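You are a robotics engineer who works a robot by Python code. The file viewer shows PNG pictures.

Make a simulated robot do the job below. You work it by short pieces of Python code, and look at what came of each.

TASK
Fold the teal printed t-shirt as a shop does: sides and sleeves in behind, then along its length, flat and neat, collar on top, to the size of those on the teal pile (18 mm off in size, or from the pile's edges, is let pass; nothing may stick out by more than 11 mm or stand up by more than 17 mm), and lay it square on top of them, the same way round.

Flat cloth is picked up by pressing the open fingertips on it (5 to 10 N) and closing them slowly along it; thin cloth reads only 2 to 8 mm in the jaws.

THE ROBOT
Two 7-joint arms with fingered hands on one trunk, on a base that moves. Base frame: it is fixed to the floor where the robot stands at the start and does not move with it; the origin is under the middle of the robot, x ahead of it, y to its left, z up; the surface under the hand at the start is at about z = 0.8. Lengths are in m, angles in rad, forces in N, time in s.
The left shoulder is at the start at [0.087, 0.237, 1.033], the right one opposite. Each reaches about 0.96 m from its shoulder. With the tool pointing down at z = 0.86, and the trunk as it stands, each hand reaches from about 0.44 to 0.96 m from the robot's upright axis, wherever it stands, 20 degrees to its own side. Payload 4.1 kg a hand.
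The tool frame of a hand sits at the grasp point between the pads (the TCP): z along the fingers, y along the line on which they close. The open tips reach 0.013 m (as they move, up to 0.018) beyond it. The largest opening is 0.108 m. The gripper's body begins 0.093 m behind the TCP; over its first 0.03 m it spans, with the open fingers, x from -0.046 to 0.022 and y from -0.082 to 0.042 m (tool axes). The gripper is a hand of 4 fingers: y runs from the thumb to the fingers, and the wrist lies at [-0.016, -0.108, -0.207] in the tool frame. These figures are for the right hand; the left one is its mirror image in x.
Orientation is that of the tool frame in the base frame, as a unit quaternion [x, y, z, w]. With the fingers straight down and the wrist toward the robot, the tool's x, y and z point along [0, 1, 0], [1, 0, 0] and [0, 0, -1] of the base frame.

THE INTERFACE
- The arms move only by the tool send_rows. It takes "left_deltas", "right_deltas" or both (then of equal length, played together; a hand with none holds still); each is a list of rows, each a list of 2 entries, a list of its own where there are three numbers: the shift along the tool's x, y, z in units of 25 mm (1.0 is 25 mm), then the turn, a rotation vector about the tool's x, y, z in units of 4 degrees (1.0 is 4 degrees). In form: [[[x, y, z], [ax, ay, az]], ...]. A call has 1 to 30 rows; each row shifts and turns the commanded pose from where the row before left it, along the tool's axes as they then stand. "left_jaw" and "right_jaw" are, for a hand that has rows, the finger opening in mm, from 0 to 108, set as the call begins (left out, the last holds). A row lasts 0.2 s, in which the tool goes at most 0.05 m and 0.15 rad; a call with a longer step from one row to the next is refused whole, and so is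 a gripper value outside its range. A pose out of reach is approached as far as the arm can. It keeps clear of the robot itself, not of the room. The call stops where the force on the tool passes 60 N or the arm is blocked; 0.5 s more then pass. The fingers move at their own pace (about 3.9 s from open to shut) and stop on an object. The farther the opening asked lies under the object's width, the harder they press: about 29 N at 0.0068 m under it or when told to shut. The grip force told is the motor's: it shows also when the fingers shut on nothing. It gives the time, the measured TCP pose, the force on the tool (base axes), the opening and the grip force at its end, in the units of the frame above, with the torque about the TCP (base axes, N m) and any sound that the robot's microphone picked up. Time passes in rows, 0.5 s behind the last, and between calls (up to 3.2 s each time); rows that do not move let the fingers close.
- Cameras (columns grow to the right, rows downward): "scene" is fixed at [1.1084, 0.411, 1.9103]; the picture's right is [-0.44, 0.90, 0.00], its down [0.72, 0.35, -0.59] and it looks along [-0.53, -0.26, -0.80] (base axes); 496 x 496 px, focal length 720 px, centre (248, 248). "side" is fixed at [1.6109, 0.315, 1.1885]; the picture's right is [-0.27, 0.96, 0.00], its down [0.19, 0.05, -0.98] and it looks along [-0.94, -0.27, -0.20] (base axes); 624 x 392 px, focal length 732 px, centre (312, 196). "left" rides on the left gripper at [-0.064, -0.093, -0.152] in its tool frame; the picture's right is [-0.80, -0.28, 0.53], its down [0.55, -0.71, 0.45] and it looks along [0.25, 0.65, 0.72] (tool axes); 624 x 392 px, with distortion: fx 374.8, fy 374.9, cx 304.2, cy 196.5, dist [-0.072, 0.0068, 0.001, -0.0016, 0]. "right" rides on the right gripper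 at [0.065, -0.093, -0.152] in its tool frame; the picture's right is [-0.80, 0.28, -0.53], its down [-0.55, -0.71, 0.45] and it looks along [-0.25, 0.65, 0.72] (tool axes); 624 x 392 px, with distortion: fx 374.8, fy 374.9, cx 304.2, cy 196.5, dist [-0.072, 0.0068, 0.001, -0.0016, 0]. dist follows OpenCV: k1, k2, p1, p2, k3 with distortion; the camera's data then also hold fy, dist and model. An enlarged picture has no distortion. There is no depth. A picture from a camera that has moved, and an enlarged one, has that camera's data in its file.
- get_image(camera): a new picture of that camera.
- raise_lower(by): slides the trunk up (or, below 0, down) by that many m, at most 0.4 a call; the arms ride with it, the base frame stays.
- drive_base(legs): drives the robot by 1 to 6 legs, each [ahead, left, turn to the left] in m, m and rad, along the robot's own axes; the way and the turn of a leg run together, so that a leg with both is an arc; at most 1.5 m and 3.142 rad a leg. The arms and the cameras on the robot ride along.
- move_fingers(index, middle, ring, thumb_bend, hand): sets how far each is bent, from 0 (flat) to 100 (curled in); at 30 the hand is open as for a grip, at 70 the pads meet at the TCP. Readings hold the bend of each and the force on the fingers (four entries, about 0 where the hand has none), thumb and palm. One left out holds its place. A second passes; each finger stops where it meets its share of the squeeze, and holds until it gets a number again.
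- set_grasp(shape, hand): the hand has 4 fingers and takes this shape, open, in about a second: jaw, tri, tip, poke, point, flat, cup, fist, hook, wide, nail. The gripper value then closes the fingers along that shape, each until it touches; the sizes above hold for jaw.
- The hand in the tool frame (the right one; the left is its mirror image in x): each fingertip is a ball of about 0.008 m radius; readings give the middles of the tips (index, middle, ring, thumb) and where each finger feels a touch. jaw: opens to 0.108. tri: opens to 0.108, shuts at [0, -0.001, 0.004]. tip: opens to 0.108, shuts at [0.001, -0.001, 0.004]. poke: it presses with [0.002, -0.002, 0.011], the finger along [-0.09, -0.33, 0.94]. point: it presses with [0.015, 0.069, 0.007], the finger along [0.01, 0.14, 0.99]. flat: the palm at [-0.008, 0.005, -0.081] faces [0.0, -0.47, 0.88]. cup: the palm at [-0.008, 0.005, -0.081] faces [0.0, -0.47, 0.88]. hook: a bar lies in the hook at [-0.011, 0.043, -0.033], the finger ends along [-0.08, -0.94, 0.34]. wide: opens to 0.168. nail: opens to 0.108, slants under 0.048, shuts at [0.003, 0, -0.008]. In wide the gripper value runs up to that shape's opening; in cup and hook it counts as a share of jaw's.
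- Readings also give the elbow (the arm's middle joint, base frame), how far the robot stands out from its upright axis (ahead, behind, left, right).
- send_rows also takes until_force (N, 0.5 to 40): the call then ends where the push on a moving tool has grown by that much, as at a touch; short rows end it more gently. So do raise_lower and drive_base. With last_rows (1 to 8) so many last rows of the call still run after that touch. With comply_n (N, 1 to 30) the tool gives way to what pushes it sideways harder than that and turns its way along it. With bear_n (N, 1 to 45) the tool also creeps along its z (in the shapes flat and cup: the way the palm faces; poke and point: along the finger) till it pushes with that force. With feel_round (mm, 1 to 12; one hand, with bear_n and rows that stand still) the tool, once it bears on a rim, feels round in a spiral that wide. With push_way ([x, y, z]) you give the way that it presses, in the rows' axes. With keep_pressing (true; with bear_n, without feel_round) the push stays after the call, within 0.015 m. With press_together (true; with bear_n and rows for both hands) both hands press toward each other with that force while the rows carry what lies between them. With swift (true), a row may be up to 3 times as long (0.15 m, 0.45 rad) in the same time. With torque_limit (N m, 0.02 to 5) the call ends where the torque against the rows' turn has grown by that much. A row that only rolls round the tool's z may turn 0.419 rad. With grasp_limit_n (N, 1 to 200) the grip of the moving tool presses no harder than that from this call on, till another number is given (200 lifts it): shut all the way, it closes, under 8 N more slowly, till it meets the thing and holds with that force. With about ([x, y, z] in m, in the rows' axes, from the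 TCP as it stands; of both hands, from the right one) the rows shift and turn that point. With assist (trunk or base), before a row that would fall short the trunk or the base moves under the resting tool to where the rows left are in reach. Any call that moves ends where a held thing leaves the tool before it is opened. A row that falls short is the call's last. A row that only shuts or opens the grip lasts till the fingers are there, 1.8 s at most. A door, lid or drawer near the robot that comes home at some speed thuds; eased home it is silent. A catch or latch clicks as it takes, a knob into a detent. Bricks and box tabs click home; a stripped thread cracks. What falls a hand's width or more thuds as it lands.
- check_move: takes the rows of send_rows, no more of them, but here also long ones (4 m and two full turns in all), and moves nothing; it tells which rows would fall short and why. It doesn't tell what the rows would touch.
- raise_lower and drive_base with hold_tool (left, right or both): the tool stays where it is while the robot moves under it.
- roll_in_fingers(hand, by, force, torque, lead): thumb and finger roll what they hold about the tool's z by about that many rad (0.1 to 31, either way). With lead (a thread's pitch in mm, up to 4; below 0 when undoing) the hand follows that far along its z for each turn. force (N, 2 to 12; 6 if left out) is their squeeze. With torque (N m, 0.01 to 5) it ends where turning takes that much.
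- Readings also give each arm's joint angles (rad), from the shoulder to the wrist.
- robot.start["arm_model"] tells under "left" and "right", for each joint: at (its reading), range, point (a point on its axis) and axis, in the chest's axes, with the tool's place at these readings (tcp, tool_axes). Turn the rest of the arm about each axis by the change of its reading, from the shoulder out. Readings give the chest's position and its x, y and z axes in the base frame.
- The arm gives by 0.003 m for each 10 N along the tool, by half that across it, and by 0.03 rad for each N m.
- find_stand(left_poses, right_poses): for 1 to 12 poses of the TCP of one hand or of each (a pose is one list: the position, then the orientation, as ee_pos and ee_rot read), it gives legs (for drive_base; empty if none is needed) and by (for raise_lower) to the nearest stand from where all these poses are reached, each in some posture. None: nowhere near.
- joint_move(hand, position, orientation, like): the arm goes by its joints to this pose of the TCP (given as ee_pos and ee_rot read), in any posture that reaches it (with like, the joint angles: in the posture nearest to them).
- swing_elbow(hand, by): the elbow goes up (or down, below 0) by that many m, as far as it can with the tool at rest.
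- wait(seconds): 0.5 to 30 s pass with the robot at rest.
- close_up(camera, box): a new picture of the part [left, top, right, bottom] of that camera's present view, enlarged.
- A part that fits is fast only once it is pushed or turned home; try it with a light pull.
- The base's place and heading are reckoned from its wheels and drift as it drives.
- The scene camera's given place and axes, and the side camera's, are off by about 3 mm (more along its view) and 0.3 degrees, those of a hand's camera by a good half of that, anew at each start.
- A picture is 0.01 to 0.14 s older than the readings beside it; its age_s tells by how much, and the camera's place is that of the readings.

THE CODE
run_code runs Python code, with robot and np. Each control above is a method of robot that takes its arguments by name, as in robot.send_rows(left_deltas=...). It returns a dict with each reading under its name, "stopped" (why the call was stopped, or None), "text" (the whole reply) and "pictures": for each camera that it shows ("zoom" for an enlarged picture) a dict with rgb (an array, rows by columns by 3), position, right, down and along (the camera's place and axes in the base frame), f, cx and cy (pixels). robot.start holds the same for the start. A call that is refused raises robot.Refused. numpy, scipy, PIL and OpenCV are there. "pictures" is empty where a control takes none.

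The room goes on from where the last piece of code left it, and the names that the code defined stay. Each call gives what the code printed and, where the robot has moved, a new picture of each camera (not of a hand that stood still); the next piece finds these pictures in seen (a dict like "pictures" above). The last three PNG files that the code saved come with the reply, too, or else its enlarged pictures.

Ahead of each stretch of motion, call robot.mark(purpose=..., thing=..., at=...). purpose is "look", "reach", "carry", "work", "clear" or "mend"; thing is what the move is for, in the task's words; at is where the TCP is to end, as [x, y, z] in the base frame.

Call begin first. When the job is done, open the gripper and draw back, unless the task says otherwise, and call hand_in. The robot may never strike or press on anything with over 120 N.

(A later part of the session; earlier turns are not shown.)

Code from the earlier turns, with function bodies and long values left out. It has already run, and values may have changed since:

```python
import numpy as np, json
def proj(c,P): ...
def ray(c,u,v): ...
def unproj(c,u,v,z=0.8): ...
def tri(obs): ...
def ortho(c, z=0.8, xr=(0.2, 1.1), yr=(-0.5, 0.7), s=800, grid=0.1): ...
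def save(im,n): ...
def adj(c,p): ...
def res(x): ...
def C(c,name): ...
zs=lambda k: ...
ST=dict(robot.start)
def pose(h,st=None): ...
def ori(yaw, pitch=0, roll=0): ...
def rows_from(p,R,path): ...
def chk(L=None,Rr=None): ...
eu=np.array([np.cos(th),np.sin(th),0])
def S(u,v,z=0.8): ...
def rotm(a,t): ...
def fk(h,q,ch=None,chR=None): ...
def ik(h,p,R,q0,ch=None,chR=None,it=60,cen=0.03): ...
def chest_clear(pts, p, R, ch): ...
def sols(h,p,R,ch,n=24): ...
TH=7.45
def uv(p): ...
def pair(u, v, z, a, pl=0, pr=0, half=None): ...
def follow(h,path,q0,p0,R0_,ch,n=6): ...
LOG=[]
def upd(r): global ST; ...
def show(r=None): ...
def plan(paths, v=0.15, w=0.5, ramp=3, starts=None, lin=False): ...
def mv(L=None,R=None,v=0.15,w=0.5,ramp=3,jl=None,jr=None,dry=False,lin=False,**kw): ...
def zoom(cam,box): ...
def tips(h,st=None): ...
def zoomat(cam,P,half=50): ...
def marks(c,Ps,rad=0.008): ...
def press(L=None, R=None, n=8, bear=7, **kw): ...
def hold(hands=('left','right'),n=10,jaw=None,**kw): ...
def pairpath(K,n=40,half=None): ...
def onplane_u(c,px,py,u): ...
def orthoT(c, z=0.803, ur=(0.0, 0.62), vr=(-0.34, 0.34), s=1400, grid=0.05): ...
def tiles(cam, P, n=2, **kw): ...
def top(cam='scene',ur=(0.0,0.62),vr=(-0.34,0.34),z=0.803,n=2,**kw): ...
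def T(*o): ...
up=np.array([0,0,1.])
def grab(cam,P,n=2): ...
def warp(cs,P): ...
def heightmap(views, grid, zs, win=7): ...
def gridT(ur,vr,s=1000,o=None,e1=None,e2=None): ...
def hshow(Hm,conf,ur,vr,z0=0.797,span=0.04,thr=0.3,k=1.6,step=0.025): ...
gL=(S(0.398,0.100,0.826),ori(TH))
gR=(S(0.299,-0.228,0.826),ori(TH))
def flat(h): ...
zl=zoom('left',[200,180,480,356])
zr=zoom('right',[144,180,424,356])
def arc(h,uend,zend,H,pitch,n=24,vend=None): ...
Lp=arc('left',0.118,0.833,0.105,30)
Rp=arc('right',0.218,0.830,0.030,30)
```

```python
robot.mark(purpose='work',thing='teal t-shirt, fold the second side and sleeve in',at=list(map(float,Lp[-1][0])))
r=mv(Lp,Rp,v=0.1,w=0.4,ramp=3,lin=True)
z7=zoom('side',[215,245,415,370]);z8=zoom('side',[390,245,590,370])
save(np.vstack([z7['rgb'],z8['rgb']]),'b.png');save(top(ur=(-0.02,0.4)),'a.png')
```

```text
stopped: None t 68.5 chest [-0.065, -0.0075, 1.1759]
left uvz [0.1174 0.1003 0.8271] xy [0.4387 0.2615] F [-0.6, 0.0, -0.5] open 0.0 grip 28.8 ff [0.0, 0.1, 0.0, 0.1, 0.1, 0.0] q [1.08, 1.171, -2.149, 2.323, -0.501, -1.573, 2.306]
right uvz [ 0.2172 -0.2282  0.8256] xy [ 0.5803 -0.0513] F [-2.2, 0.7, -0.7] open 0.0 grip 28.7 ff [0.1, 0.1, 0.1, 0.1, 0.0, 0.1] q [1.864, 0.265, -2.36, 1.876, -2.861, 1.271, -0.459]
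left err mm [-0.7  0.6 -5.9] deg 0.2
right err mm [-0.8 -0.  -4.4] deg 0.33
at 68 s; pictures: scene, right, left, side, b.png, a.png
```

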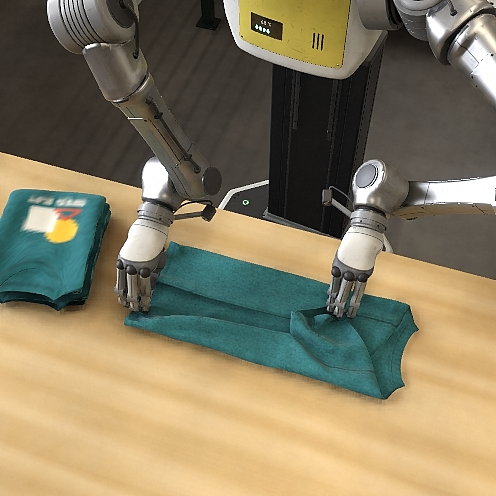

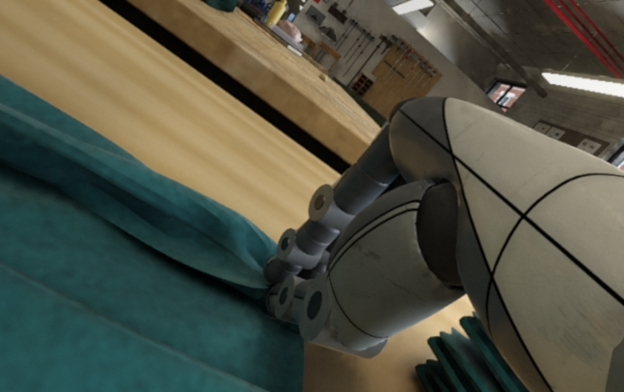

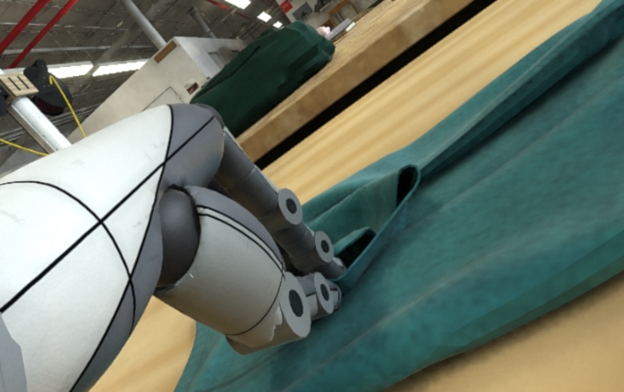

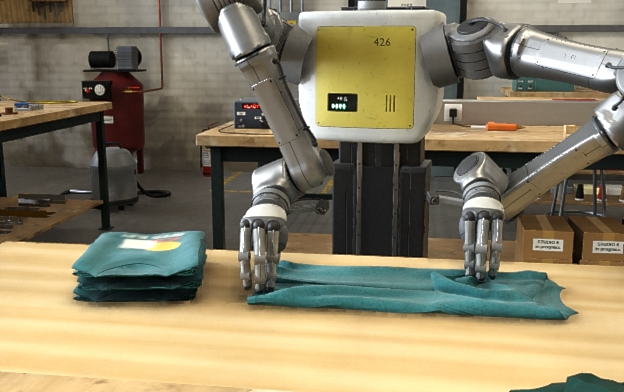

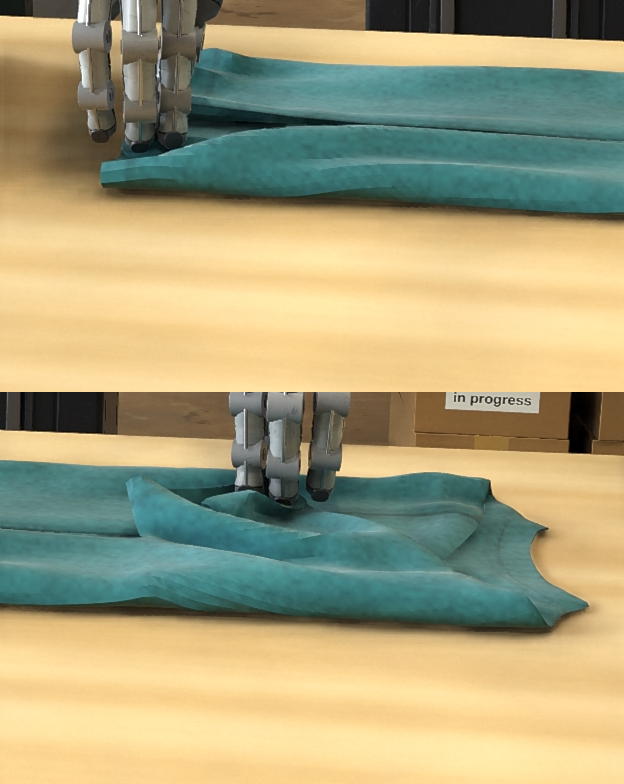

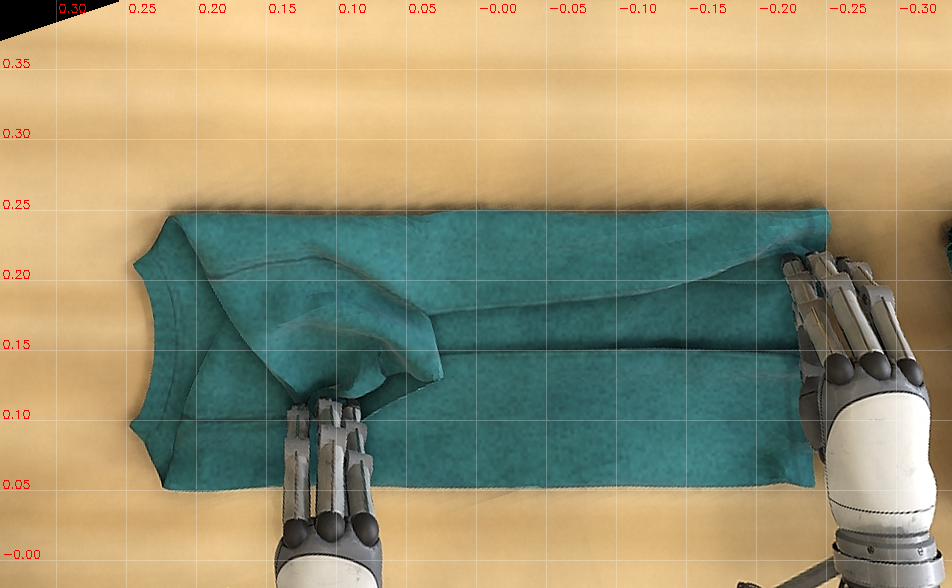

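```python
a1=zoom('side',[415,250,535,325]);a2=zoom('scene',[280,285,380,385]);a3=zoom('left',[260,130,460,300])
b1=zoom('side',[235,260,339,325]);b2=zoom('scene',[110,270,200,360]);b3=zoom('right',[90,160,350,340])
save(np.vstack([a1['rgb'],a3['rgb']]),'a.png');save(np.hstack([a2['rgb'],b2['rgb']]),'b.png');save(np.vstack([b1['rgb'],b3['rgb']]),'c.png')
```

```text
at 68 s; pictures: a.png, b.png, c.png
```

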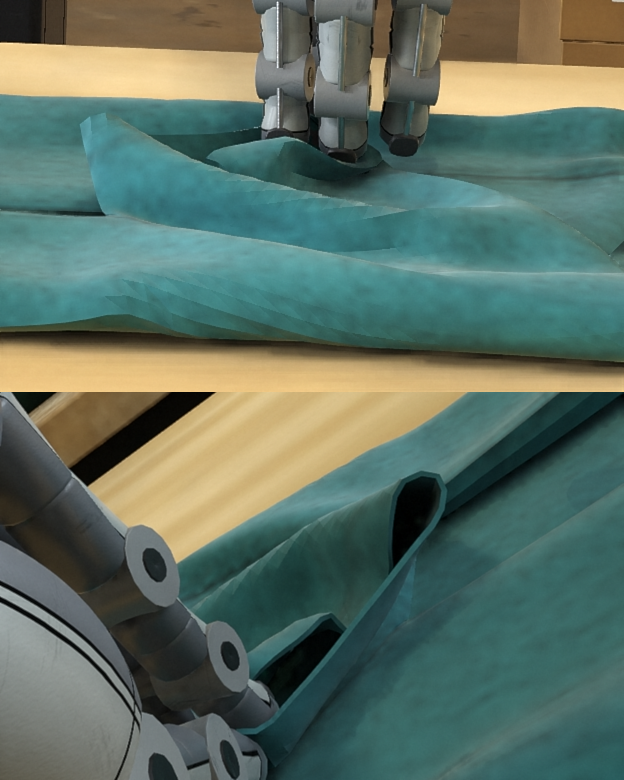

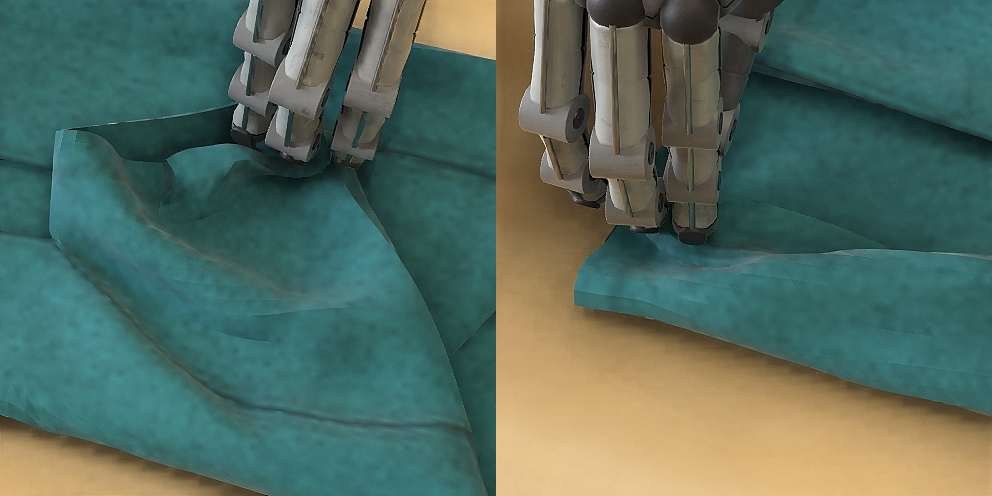

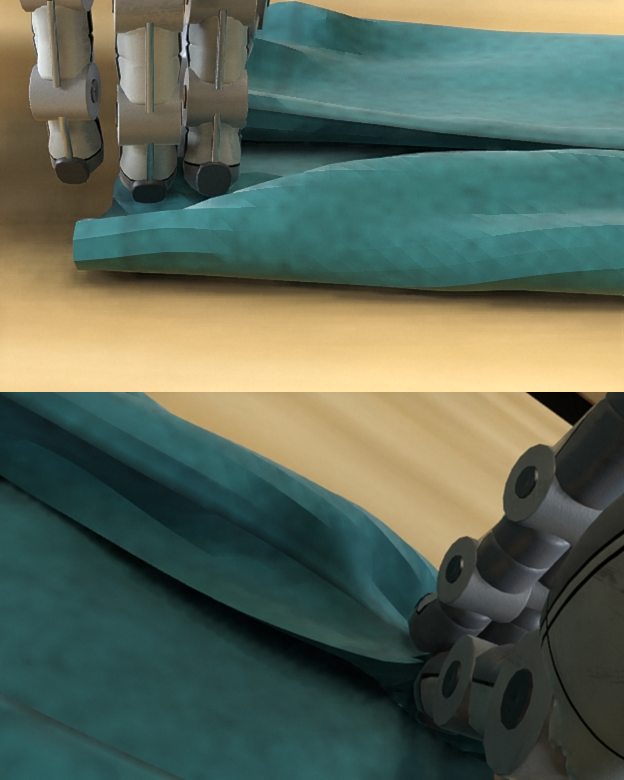

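```python
robot.mark(purpose='clear',thing='teal t-shirt, let go of the second fold',at=list(map(float,pose('left')[0]+[0,0,0.07])))
r=hold(n=5,jaw=26)
pL,RL=pose('left');pR,RR=pose('right')
r=mv([(pL+0.015*up-0.022*eu,RL),(pL+0.075*up-0.035*eu,ori(TH,22))],[(pR+0.015*up-0.022*eu,RR),(pR+0.075*up-0.04*eu,ori(TH,22))],v=0.1,ramp=2)
def survey(ur=(0.02,0.30),vr=(-0.29,0.29),cams=('scene','side','left','right'),zr=(0.795,0.85),k=1.6,step=0.02):
    box=[S(u,v,z) for u in ur for v in vr for z in(0.8,zr[1])]
    V=[grab(c,box,{'side':3}.get(c,2)) for c in cams]
    Hm,conf,_=heightmap(V,gridT(ur,vr),np.arange(*zr,0.001),win=5)
    return hshow(Hm,conf,ur,vr,k=k,step=step,thr=0.25)
z7=zoom('side',[225,245,405,358]);z8=zoom('side',[400,245,580,358])
save(np.vstack([z7['rgb'],z8['rgb']]),'b.png');save(top(ur=(0.0,0.3),vr=(-0.29,0.29),z=0.808,s=1600),'a.png');save(survey(),'c.png')
```

```text
stopped: None t 70.2 chest [-0.0651, -0.0074, 1.1759]
left uvz [0.1175 0.1007 0.8271] xy [0.4387 0.2619] F [-0.5, 0.0, -0.1] open 0.0276 grip 0.0 ff [0.0, 0.0, 0.1, 0.1, 0.1, 0.0] q [1.08, 1.173, -2.149, 2.323, -0.501, -1.571, 2.306]
right uvz [ 0.2172 -0.2282  0.8257] xy [ 0.5803 -0.0513] F [-2.4, 1.1, -0.5] open 0.0257 grip 0.0 ff [0.0, 0.0, 0.1, 0.0, 0.0, 0.0] q [1.864, 0.267, -2.36, 1.876, -2.861, 1.271, -0.459]
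stopped: None t 71.7 chest [-0.0654, -0.0074, 1.1761]
left uvz [0.0858 0.1016 0.8726] xy [0.4072 0.2587] F [-3.6, 1.0, -1.8] open 0.0276 grip 0.0 ff [0.0, 0.0, 0.1, 0.0, 0.1, 0.0] q [1.3, 1.22, -2.351, 2.515, -0.417, -1.614, 2.351]
right uvz [ 0.1786 -0.2283  0.8822] xy [ 0.542  -0.0564] F [-1.1, -0.1, -1.2] open 0.0257 grip 0.1 ff [0.1, 0.1, 0.1, 0.1, 0.0, 0.0] q [2.032, 0.353, -2.318, 2.051, -2.733, 1.182, -0.489]
left err mm [  3.2   1.3 -29.5] deg 3.78
right err mm [  1.4   0.1 -18.5] deg 2.35
at 72 s; pictures: scene, right, left, side, b.png, a.png, c.png
```

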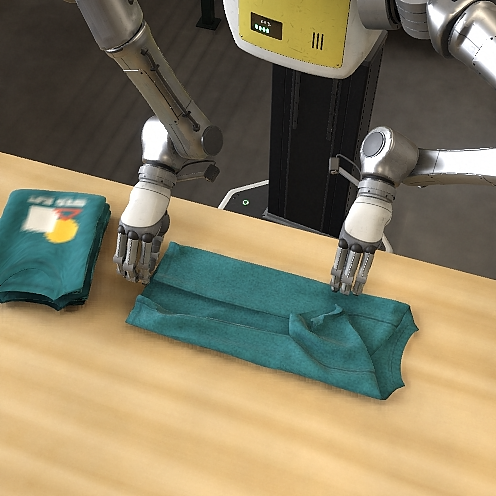

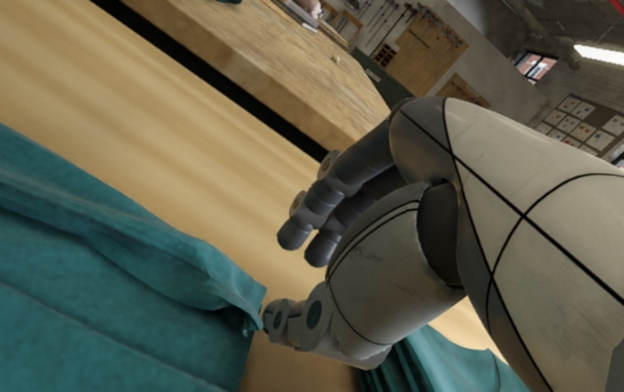

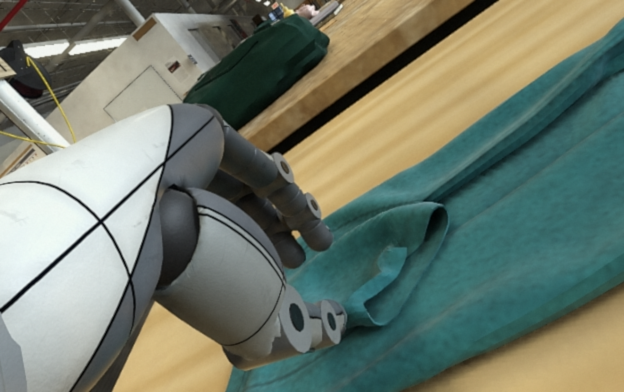

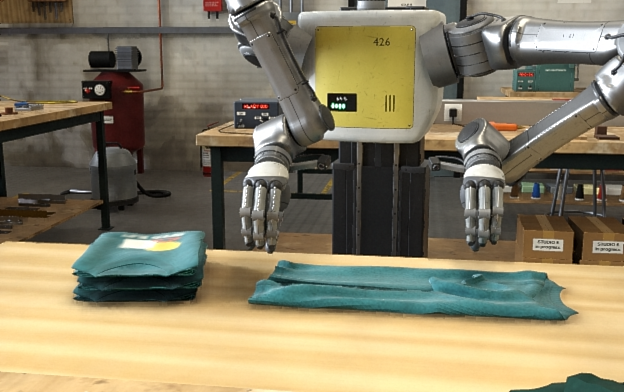

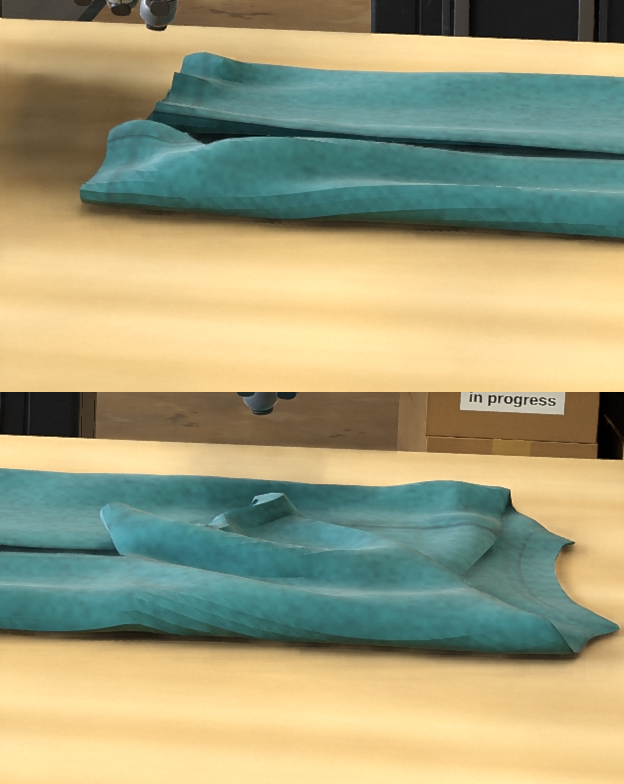

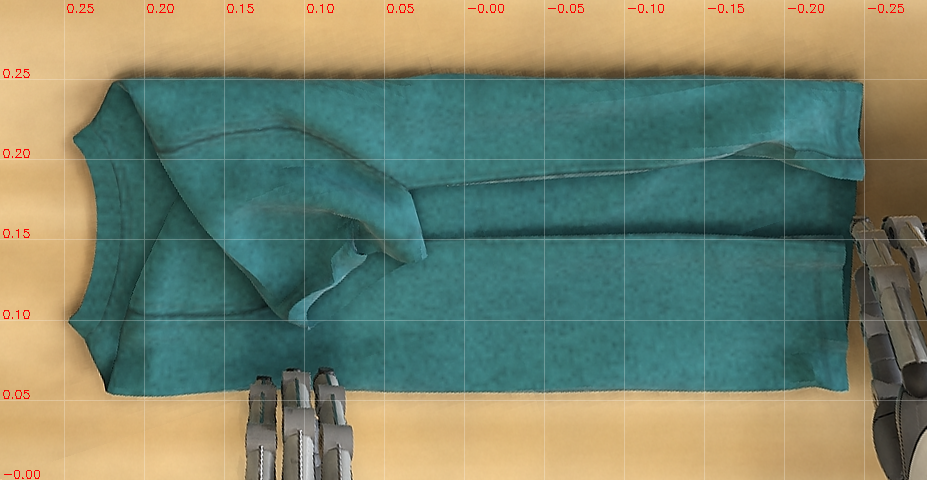

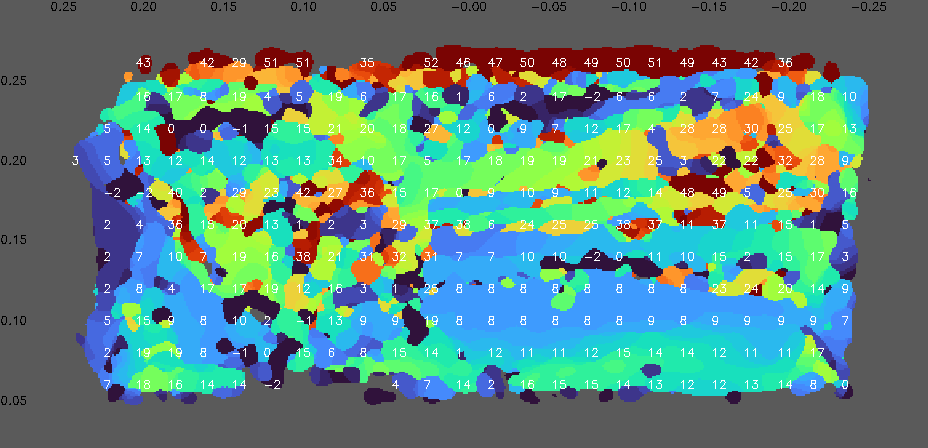

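```python
print(LOG[-1]['text'][-900:])
print(LOG[-1]['text'][:300])
def palm_pose(P,yaw,h='right',pitch=28.1):
    R=ori(yaw,pitch);off=np.array([-0.008 if h=='right' else 0.008,0.005,-0.081])
    return (np.asarray(P)-R.apply(off),R)
for u in(0.13,0.16):
    print(u,chk([palm_pose(S(u,0.07,0.90),TH,'left'),palm_pose(S(u,0.07,0.815),TH,'left')],[palm_pose(S(u,-0.2,0.90),TH),palm_pose(S(u,-0.2,0.815),TH)]))
```

```text
, -0.0564, 0.8822]
right_ee_rot: [0.644, 0.735, 0.16, 0.137]
right_contact_force: [-1.1, -0.1, -1.2]
right_moment: [0.0, -0.34, 0.03]
right_opening: 0.0257
right_grasp_force: 0.1
right_shape: jaw
right_bend: [60.0, 61.0, 60.0, 61.0]
right_finger forces: [0.1, 0.1, 0.1, 0.1, 0.0, 0.0]
right_fingertips: [[0.008, 0.0213, 0.0041], [-0.0096, 0.021, 0.0039], [-0.0265, 0.0217, -0.0003], [-0.0011, -0.0208, 0.0038]]
right_joint angles: [2.032, 0.353, -2.318, 2.051, -2.733, 1.182, -0.489]
right_elbow: [0.373, -0.191, 1.35]
left joints allow a turn about the tool's z of: [6.109, 0.0]
right joints allow a turn about the tool's z of: [4.887, -0.175]
trunk travel left (down, up): [-0.682, 0.258]
robot x, y, heading: [-0.0696, -0.0102, -0.006]
stands out: [0.66, 0.29, 0.62, 0.3]
chest position: [-0.0654, -0.0074, 1.1761]
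chest axes: [[1.0, 0.001, -0.0036], [-0.001, 1.0, -0.0015], [0.0036, 0.0015, 1.0]]
clock: 71.7
left_ee_pos: [0.4072, 0.2587, 0.8726]
left_ee_rot: [0.643, 0.733, 0.167, 0.148]
left_contact_force: [-3.6, 1.0, -1.8]
left_moment: [-0.06, -0.64, -0.22]
left_opening: 0.0276
left_grasp_force: 0.0
left_shape: jaw
left_bend: [60.0, 61.0, 61.0, 60.0]
left_finger forces: [0.0, 0.0, 0.1, 0.0,
0.13 every row is in reach
left fingertips at the last pose, as now bent (base frame): [[0.512, 0.223, 0.747], [0.509, 0.242, 0.747], [0.505, 0.258, 0.75], [0.472, 0.228, 0.727]]
right fingertips at the last pose, as now bent (base frame): [[0.542, -0.012, 0.747], [0.544, -0.03, 0.747], [0.545, -0.047, 0.751], [0.506, -0.026, 0.729]]
0.16 every row is in reach
left fingertips at the last pose, as now bent (base frame): [[0.541, 0.227, 0.747], [0.539, 0.245, 0.747], [0.535, 0.262, 0.75], [0.502, 0.232, 0.727]]
right fingertips at the last pose, as now bent (base frame): [[0.572, -0.009, 0.747], [0.574, -0.026, 0.747], [0.574, -0.043, 0.751], [0.536, -0.022, 0.728]]
at 72 s; pictures: scene, side
```

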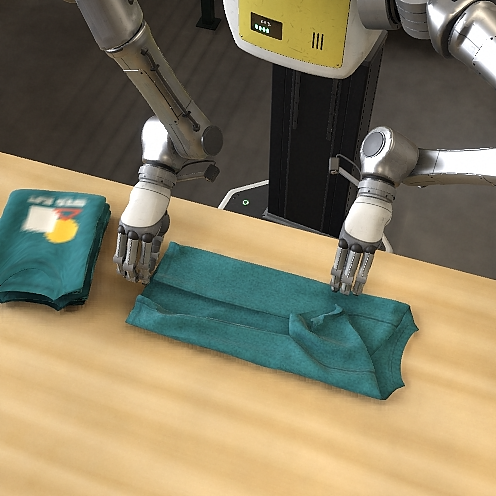

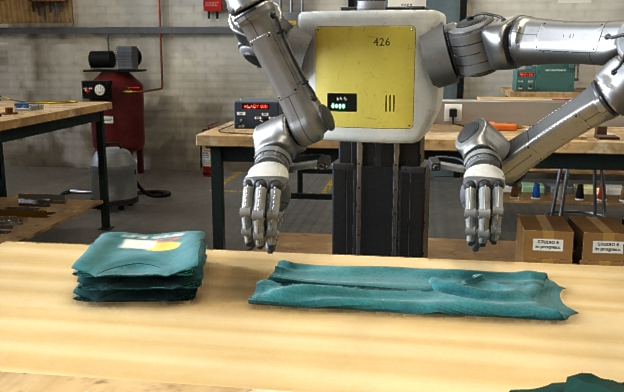

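```python
robot.mark(purpose='reach',thing='teal t-shirt, pat the second flap and sleeve flat',at=list(map(float,palm_pose(S(0.11,0.07,0.815),TH,'left')[0])))
r=upd(robot.set_grasp(shape='flat',hand='left'));r=upd(robot.set_grasp(shape='flat',hand='right'));show(r)
for h in('left','right'):
    print(h,ST[h+'_fingertips'],ST[h+'_bend']);print(np.array([uv(p) for p in tips(h)]))
    print(ori(0,28.1).apply(np.array(ST[h+'_fingertips'])-[0,0.005,-0.081]))
z7=zoom('side',[200,130,380,243]);z8=zoom('side',[400,130,580,243])
save(np.vstack([z7['rgb'],z8['rgb']]),'b.png')
```

```text
stopped: None t 73.5 chest [-0.0652, -0.0074, 1.176]
left uvz [0.0861 0.1014 0.8725] xy [0.4075 0.2585] F [-3.4, 1.0, -1.5] open 0.1037 grip 0.1 ff [0.0, 0.1, 0.0, 0.1, 0.1, 0.0] q [1.3, 1.218, -2.351, 2.515, -0.415, -1.616, 2.349]
right uvz [ 0.1788 -0.2283  0.8828] xy [ 0.5422 -0.0564] F [-0.9, 0.1, -0.5] open 0.1037 grip 0.1 ff [0.0, 0.1, 0.0, 0.0, 0.0, 0.1] q [2.033, 0.354, -2.318, 2.053, -2.733, 1.182, -0.489]
left [[-0.0118, 0.102, -0.026], [0.0114, 0.1145, -0.0211], [0.0362, 0.1056, -0.0268], [-0.014, 0.0524, -0.0306]] [0.0, 0.0, 0.0, 71.0]
[[0.1666 0.0898 0.9403]
 [0.18   0.113  0.9413]
 [0.1695 0.1378 0.9425]
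 [0.12   0.0875 0.9229]]
[[ 0.1115 -0.0118 -0.0028]
 [ 0.1248  0.0114 -0.0013]
 [ 0.1143  0.0362 -0.0004]
 [ 0.0656 -0.014  -0.0221]]
right [[0.0112, 0.0985, -0.0219], [-0.0105, 0.1089, -0.0141], [-0.0337, 0.0997, -0.0193], [0.0142, 0.0514, -0.0285]] [5.0, 5.0, 4.0, 30.0]
[[ 0.2595 -0.2173  0.9434]
 [ 0.2723 -0.239   0.9404]
 [ 0.2618 -0.2622  0.9413]
 [ 0.2139 -0.2143  0.93  ]]
[[ 0.1103  0.0112 -0.0081]
 [ 0.1232 -0.0105 -0.0101]
 [ 0.1126 -0.0337 -0.0098]
 [ 0.0657  0.0142 -0.0245]]
at 73 s; pictures: scene, right, left, side, b.png
```

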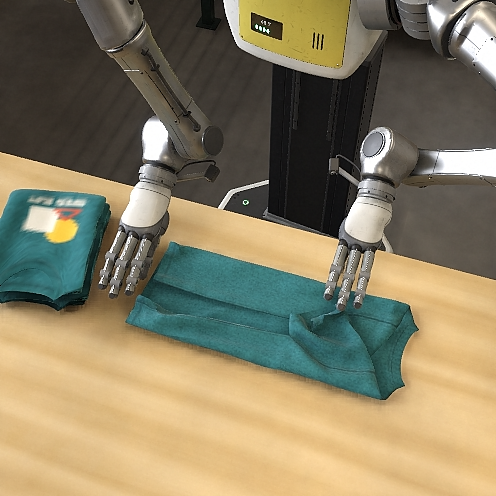

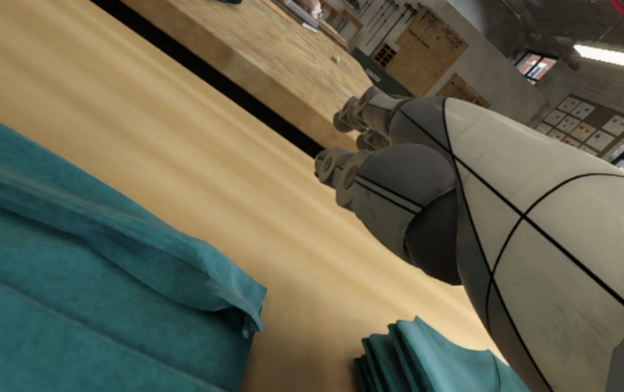

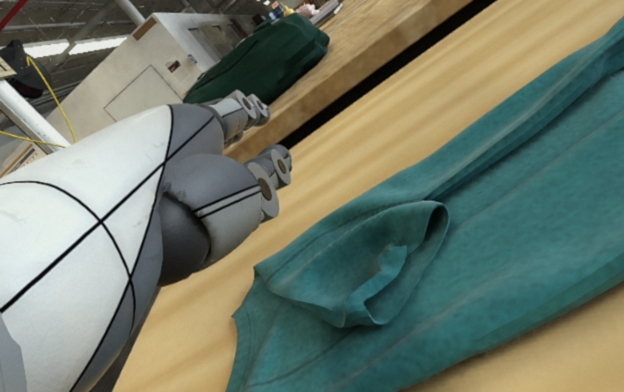

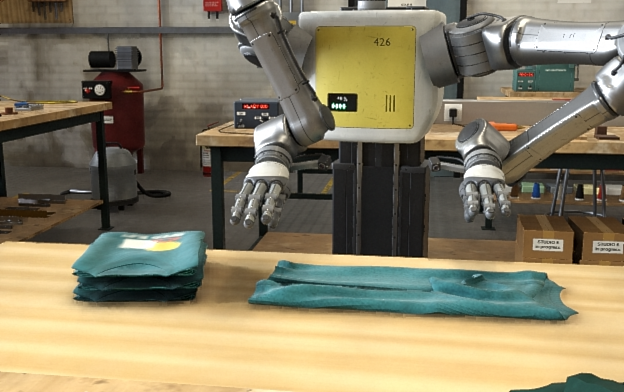

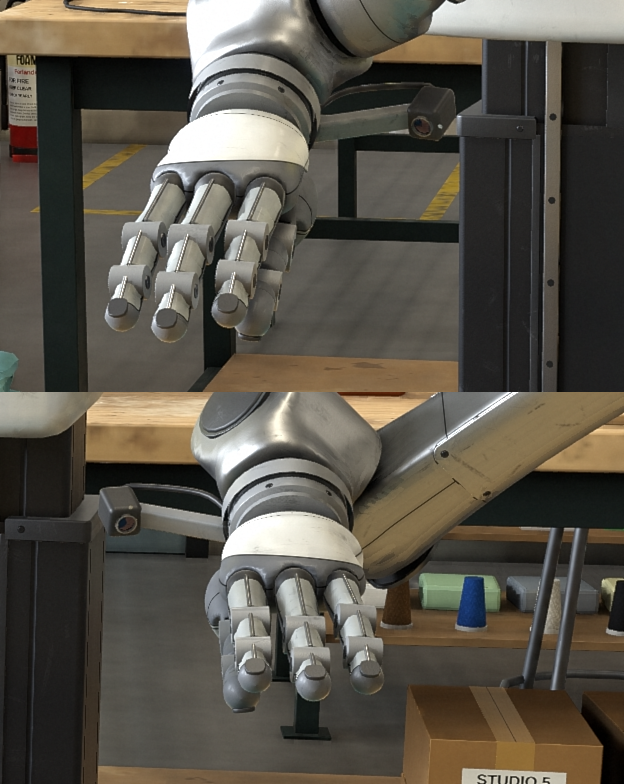

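```python
def pad(h,P,yaw=TH,pitch=9,roll=0):
    # pose that puts the middle fingertip's centre (flat shape) at P
    R=ori(yaw,pitch,roll);off=np.array([0.0114 if h=='left' else -0.0114,0.1145,-0.0211])
    return (np.asarray(P)-R.apply(off),R)
Lp=[pad('left',S(0.185,0.058,0.875)),pad('left',S(0.178,0.058,0.842)),pad('left',S(0.158,0.058,0.814))]
Rp=[pad('right',S(0.24,-0.205,0.875)),pad('right',S(0.232,-0.205,0.840)),pad('right',S(0.215,-0.205,0.810))]
pl=mv(Lp,Rp,v=0.08,w=0.4,ramp=2,dry=True)
```

```text
12 rows; left hand would fall short: row 2, 3 (row 2: joint 3, 4 at its end (1 is at the shoulder); short by 0.005 m and 0.017 rad; another posture of the arm reaches the last pose; with assist the robot looks for a place from which the rows are in reach)
left fingertips at the last pose, as now bent (base frame): [[0.476, 0.2, 0.816], [0.485, 0.225, 0.813], [0.472, 0.248, 0.817], [0.426, 0.191, 0.813]]
right fingertips at the last pose, as now bent (base frame): [[0.557, -0.008, 0.808], [0.57, -0.029, 0.801], [0.564, -0.053, 0.806], [0.51, -0.012, 0.806]]
at 73 s; pictures: scene, side
```

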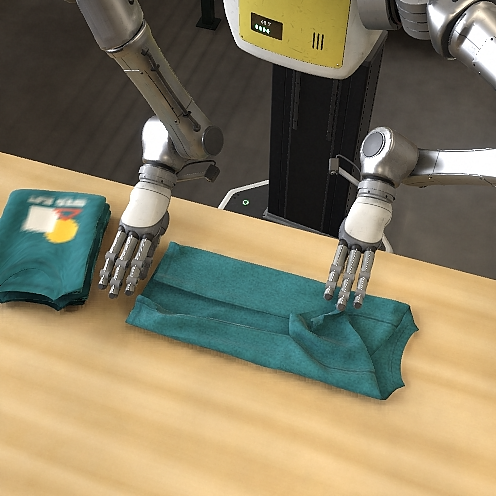

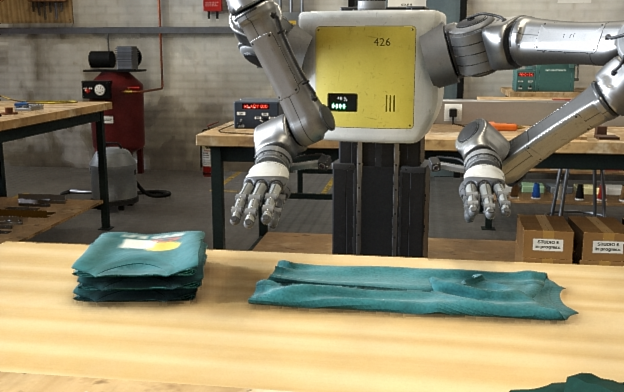

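```python
def ok(L=None,R=None,**kw):
    import io,contextlib
    b=io.StringIO()
    with contextlib.redirect_stdout(b): mv(L,R,dry=True,**kw)
    s=b.getvalue();good='every row is in reach' in s
    print(s.split('\n')[0] if good else s);return good
Lp=[pad('left',S(0.20,0.06,0.885),pitch=12),pad('left',S(0.182,0.058,0.842)),pad('left',S(0.158,0.058,0.814))]
Rp=[pad('right',S(0.245,-0.205,0.885),pitch=12),pad('right',S(0.232,-0.205,0.840)),pad('right',S(0.215,-0.205,0.810))]
if ok(Lp,Rp,v=0.08,w=0.4,ramp=2):
    robot.mark(purpose='work',thing='teal t-shirt, pat the second flap and sleeve flat',at=list(map(float,Lp[-1][0])))
    r=mv(Lp,Rp,v=0.08,w=0.4,ramp=2)
    for h in('left','right'): print(np.array([uv(p) for p in tips(h)]))
    z7=zoom('side',[225,235,405,348]);z8=zoom('side',[400,235,580,348])
    save(np.vstack([z7['rgb'],z8['rgb']]),'b.png')
```

```text
12 rows; every row is in reach
stopped: None t 76.4 chest [-0.0652, -0.0076, 1.1746]
left uvz [0.0482 0.0466 0.7753] xy [0.377  0.1993] F [-1.0, -1.1, -1.2] open 0.0 grip 0.1 ff [0.0, 0.0, 0.0, 0.0, 0.0, 0.0] q [1.126, 1.023, -2.155, 2.431, -0.131, -1.55, 2.293]
right uvz [ 0.1055 -0.1939  0.7718] xy [ 0.4651 -0.0318] F [0.6, 1.5, 2.7] open 0.1037 grip 0.1 ff [0.0, 0.0, 0.1, 0.1, 0.0, 0.0] q [1.85, 0.25, -2.255, 1.967, -2.602, 1.098, -0.586]
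left err mm [-0.1  0.   0.1] deg 0.21
right err mm [ 0.4 -0.3  0.6] deg 0.28
[[0.1471 0.0344 0.8169]
 [0.158  0.0576 0.8141]
 [0.1484 0.0825 0.8183]
 [0.0951 0.0325 0.8137]]
[[ 0.2034 -0.1814  0.8149]
 [ 0.2149 -0.2052  0.8115]
 [ 0.2062 -0.2286  0.8143]
 [ 0.155  -0.1794  0.8113]]
at 77 s; pictures: scene, right, left, side, b.png
```

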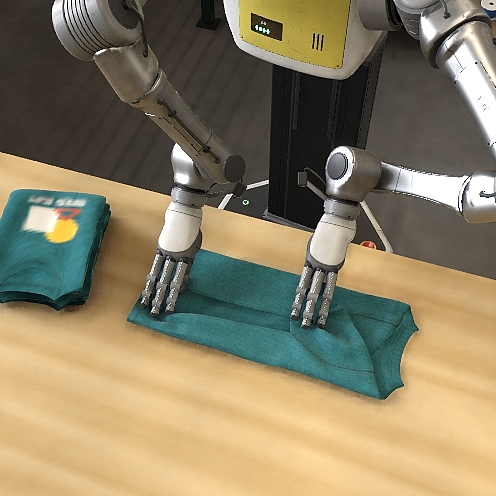

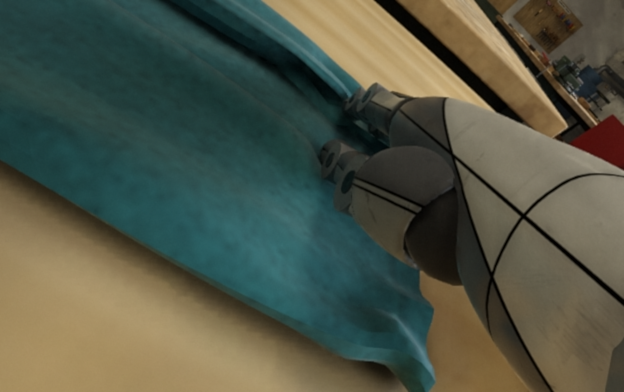

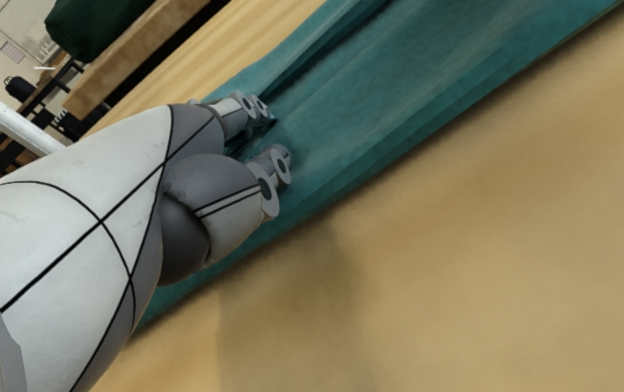

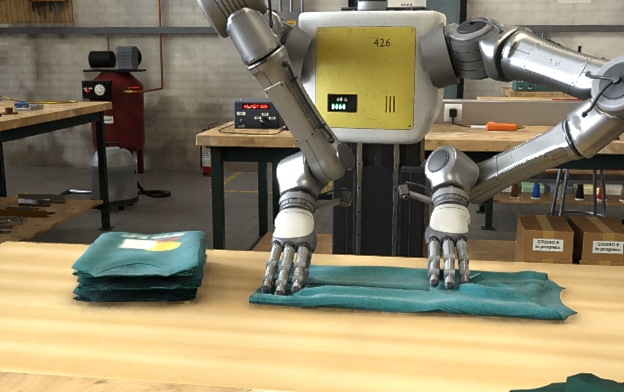

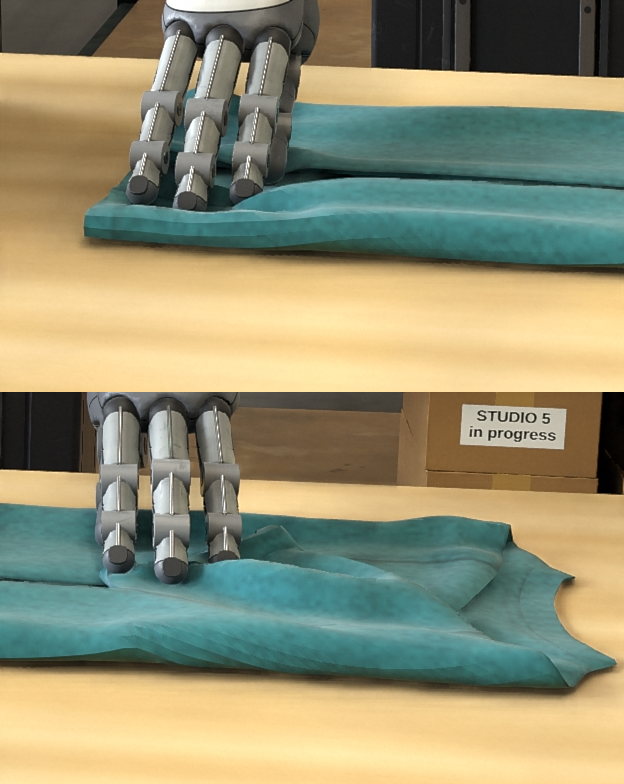

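```python
Lp=[pad('left',S(0.163,0.062,0.845)),pad('left',S(0.195,0.125,0.852))]
Rp=[pad('right',S(0.217,-0.20,0.842)),pad('right',S(0.225,-0.128,0.848))]
if ok(Lp,Rp,v=0.1,w=0.4,ramp=2):
    r=mv(Lp,Rp,v=0.1,w=0.4,ramp=2)
    z7=zoom('side',[225,235,405,348]);z8=zoom('side',[400,235,580,348])
    save(np.vstack([z7['rgb'],z8['rgb']]),'b.png');save(top(ur=(0.0,0.3),vr=(-0.29,0.29),z=0.808,s=1600),'a.png')
```

```text
8 rows; every row is in reach
stopped: None t 79.5 chest [-0.0652, -0.007, 1.1745]
left uvz [0.085  0.1136 0.8134] xy [0.4048 0.2705] F [-0.6, 0.5, -0.7] open 0.0 grip 0.0 ff [0.1, 0.0, 0.0, 0.1, 0.0, 0.0] q [1.206, 1.295, -2.152, 2.442, -0.131, -1.29, 2.21]
right uvz [ 0.1144 -0.1169  0.8084] xy [0.4639 0.0457] F [1.1, 0.8, 1.1] open 0.1037 grip 0.0 ff [0.0, 0.0, 0.0, 0.1, 0.0, 0.1] q [1.871, 0.232, -2.061, 1.868, -2.41, 1.115, -0.801]
left err mm [-0.3  0.   0.2] deg 0.37
right err mm [-0.8 -0.4 -0.8] deg 0.39
at 80 s; pictures: scene, right, left, side, b.png, a.png
```

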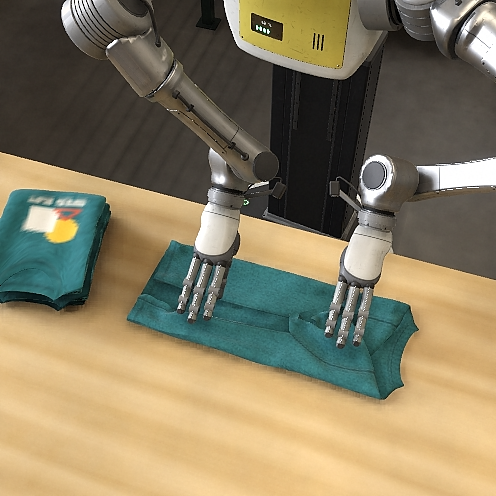

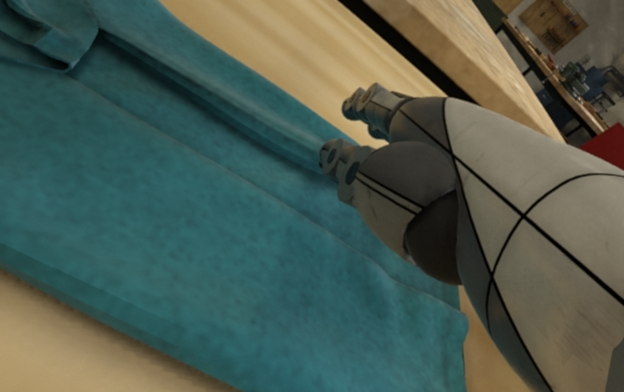

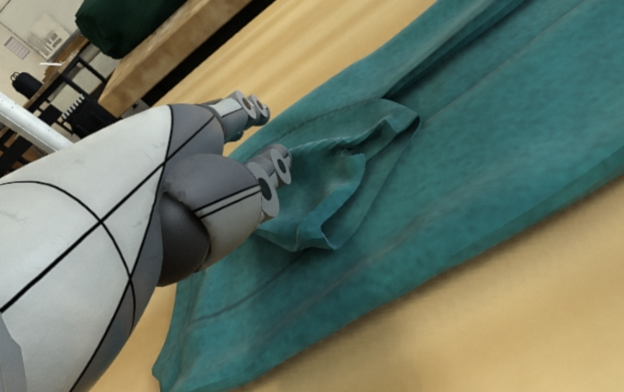

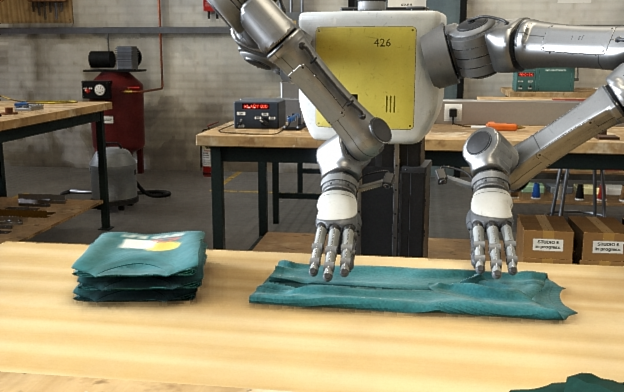

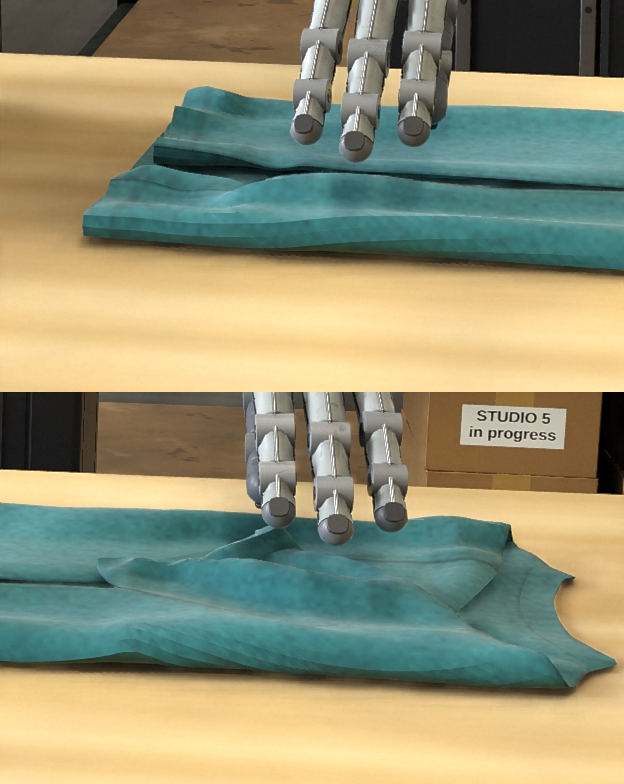

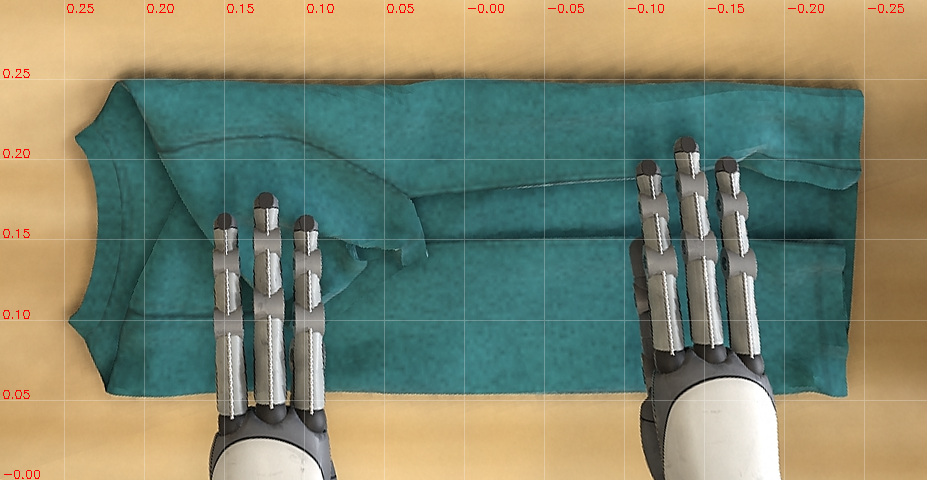

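```python
Lp=[pad('left',S(0.19,0.12,0.838)),pad('left',S(0.176,0.118,0.815))]
Rp=[pad('right',S(0.22,-0.132,0.835)),pad('right',S(0.212,-0.132,0.811))]
if ok(Lp,Rp,v=0.06,w=0.4,ramp=2):
    r=mv(Lp,Rp,v=0.06,w=0.4,ramp=2)
    Lp=[pad('left',S(0.182,0.118,0.845)),pad('left',S(0.24,0.125,0.87))]
    Rp=[pad('right',S(0.215,-0.132,0.842)),pad('right',S(0.25,-0.10,0.87))]
    if ok(Lp,Rp,v=0.1,w=0.4,ramp=2):
        r=mv(Lp,Rp,v=0.1,w=0.4,ramp=2)
        z7=zoom('side',[225,235,405,348]);z8=zoom('side',[400,235,580,348])
        save(np.vstack([z7['rgb'],z8['rgb']]),'b.png');save(top(ur=(0.0,0.3),vr=(-0.29,0.29),z=0.808,s=1600),'a.png')
```

```text
6 rows; every row is in reach
stopped: None t 81.2 chest [-0.0653, -0.0072, 1.1751]
left uvz [0.0666 0.1065 0.7758] xy [0.3875 0.261 ] F [-0.5, -0.5, 0.4] open 0.0 grip 0.0 ff [0.0, 0.0, 0.0, 0.0, 0.0, 0.0] q [1.119, 1.211, -2.178, 2.389, -0.225, -1.347, 2.264]
right uvz [ 0.1029 -0.1206  0.7729] xy [0.453  0.0406] F [0.5, -0.5, 1.9] open 0.1037 grip 0.0 ff [0.0, 0.1, 0.0, 0.0, 0.0, 0.0] q [1.754, 0.216, -2.049, 1.861, -2.505, 1.204, -0.801]
left err mm [ 0.4 -0.1 -0.4] deg 0.32
right err mm [0.7 0.1 0.7] deg 0.39
7 rows; every row is in reach
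stopped: None t 83.8 chest [-0.0651, -0.0069, 1.1744]
left uvz [0.1307 0.114  0.8301] xy [0.4501 0.2768] F [-2.2, 1.8, -0.6] open 0.0 grip 0.1 ff [0.0, 0.0, 0.0, 0.0, 0.0, 0.1] q [1.286, 1.311, -2.107, 2.372, -0.014, -1.18, 2.157]
right uvz [ 0.14   -0.0891  0.8308] xy [0.4857 0.0766] F [-1.6, -0.8, -1.0] open 0.1037 grip 0.1 ff [0.0, 0.1, 0.0, 0.0, 0.0, 0.1] q [1.866, 0.248, -1.977, 1.77, -2.332, 1.096, -0.956]
left err mm [ 0.4  0.5 -1.1] deg 0.37
right err mm [-0.1 -0.5 -0.4] deg 0.34
at 84 s; pictures: scene, right, left, side, b.png, a.png
```

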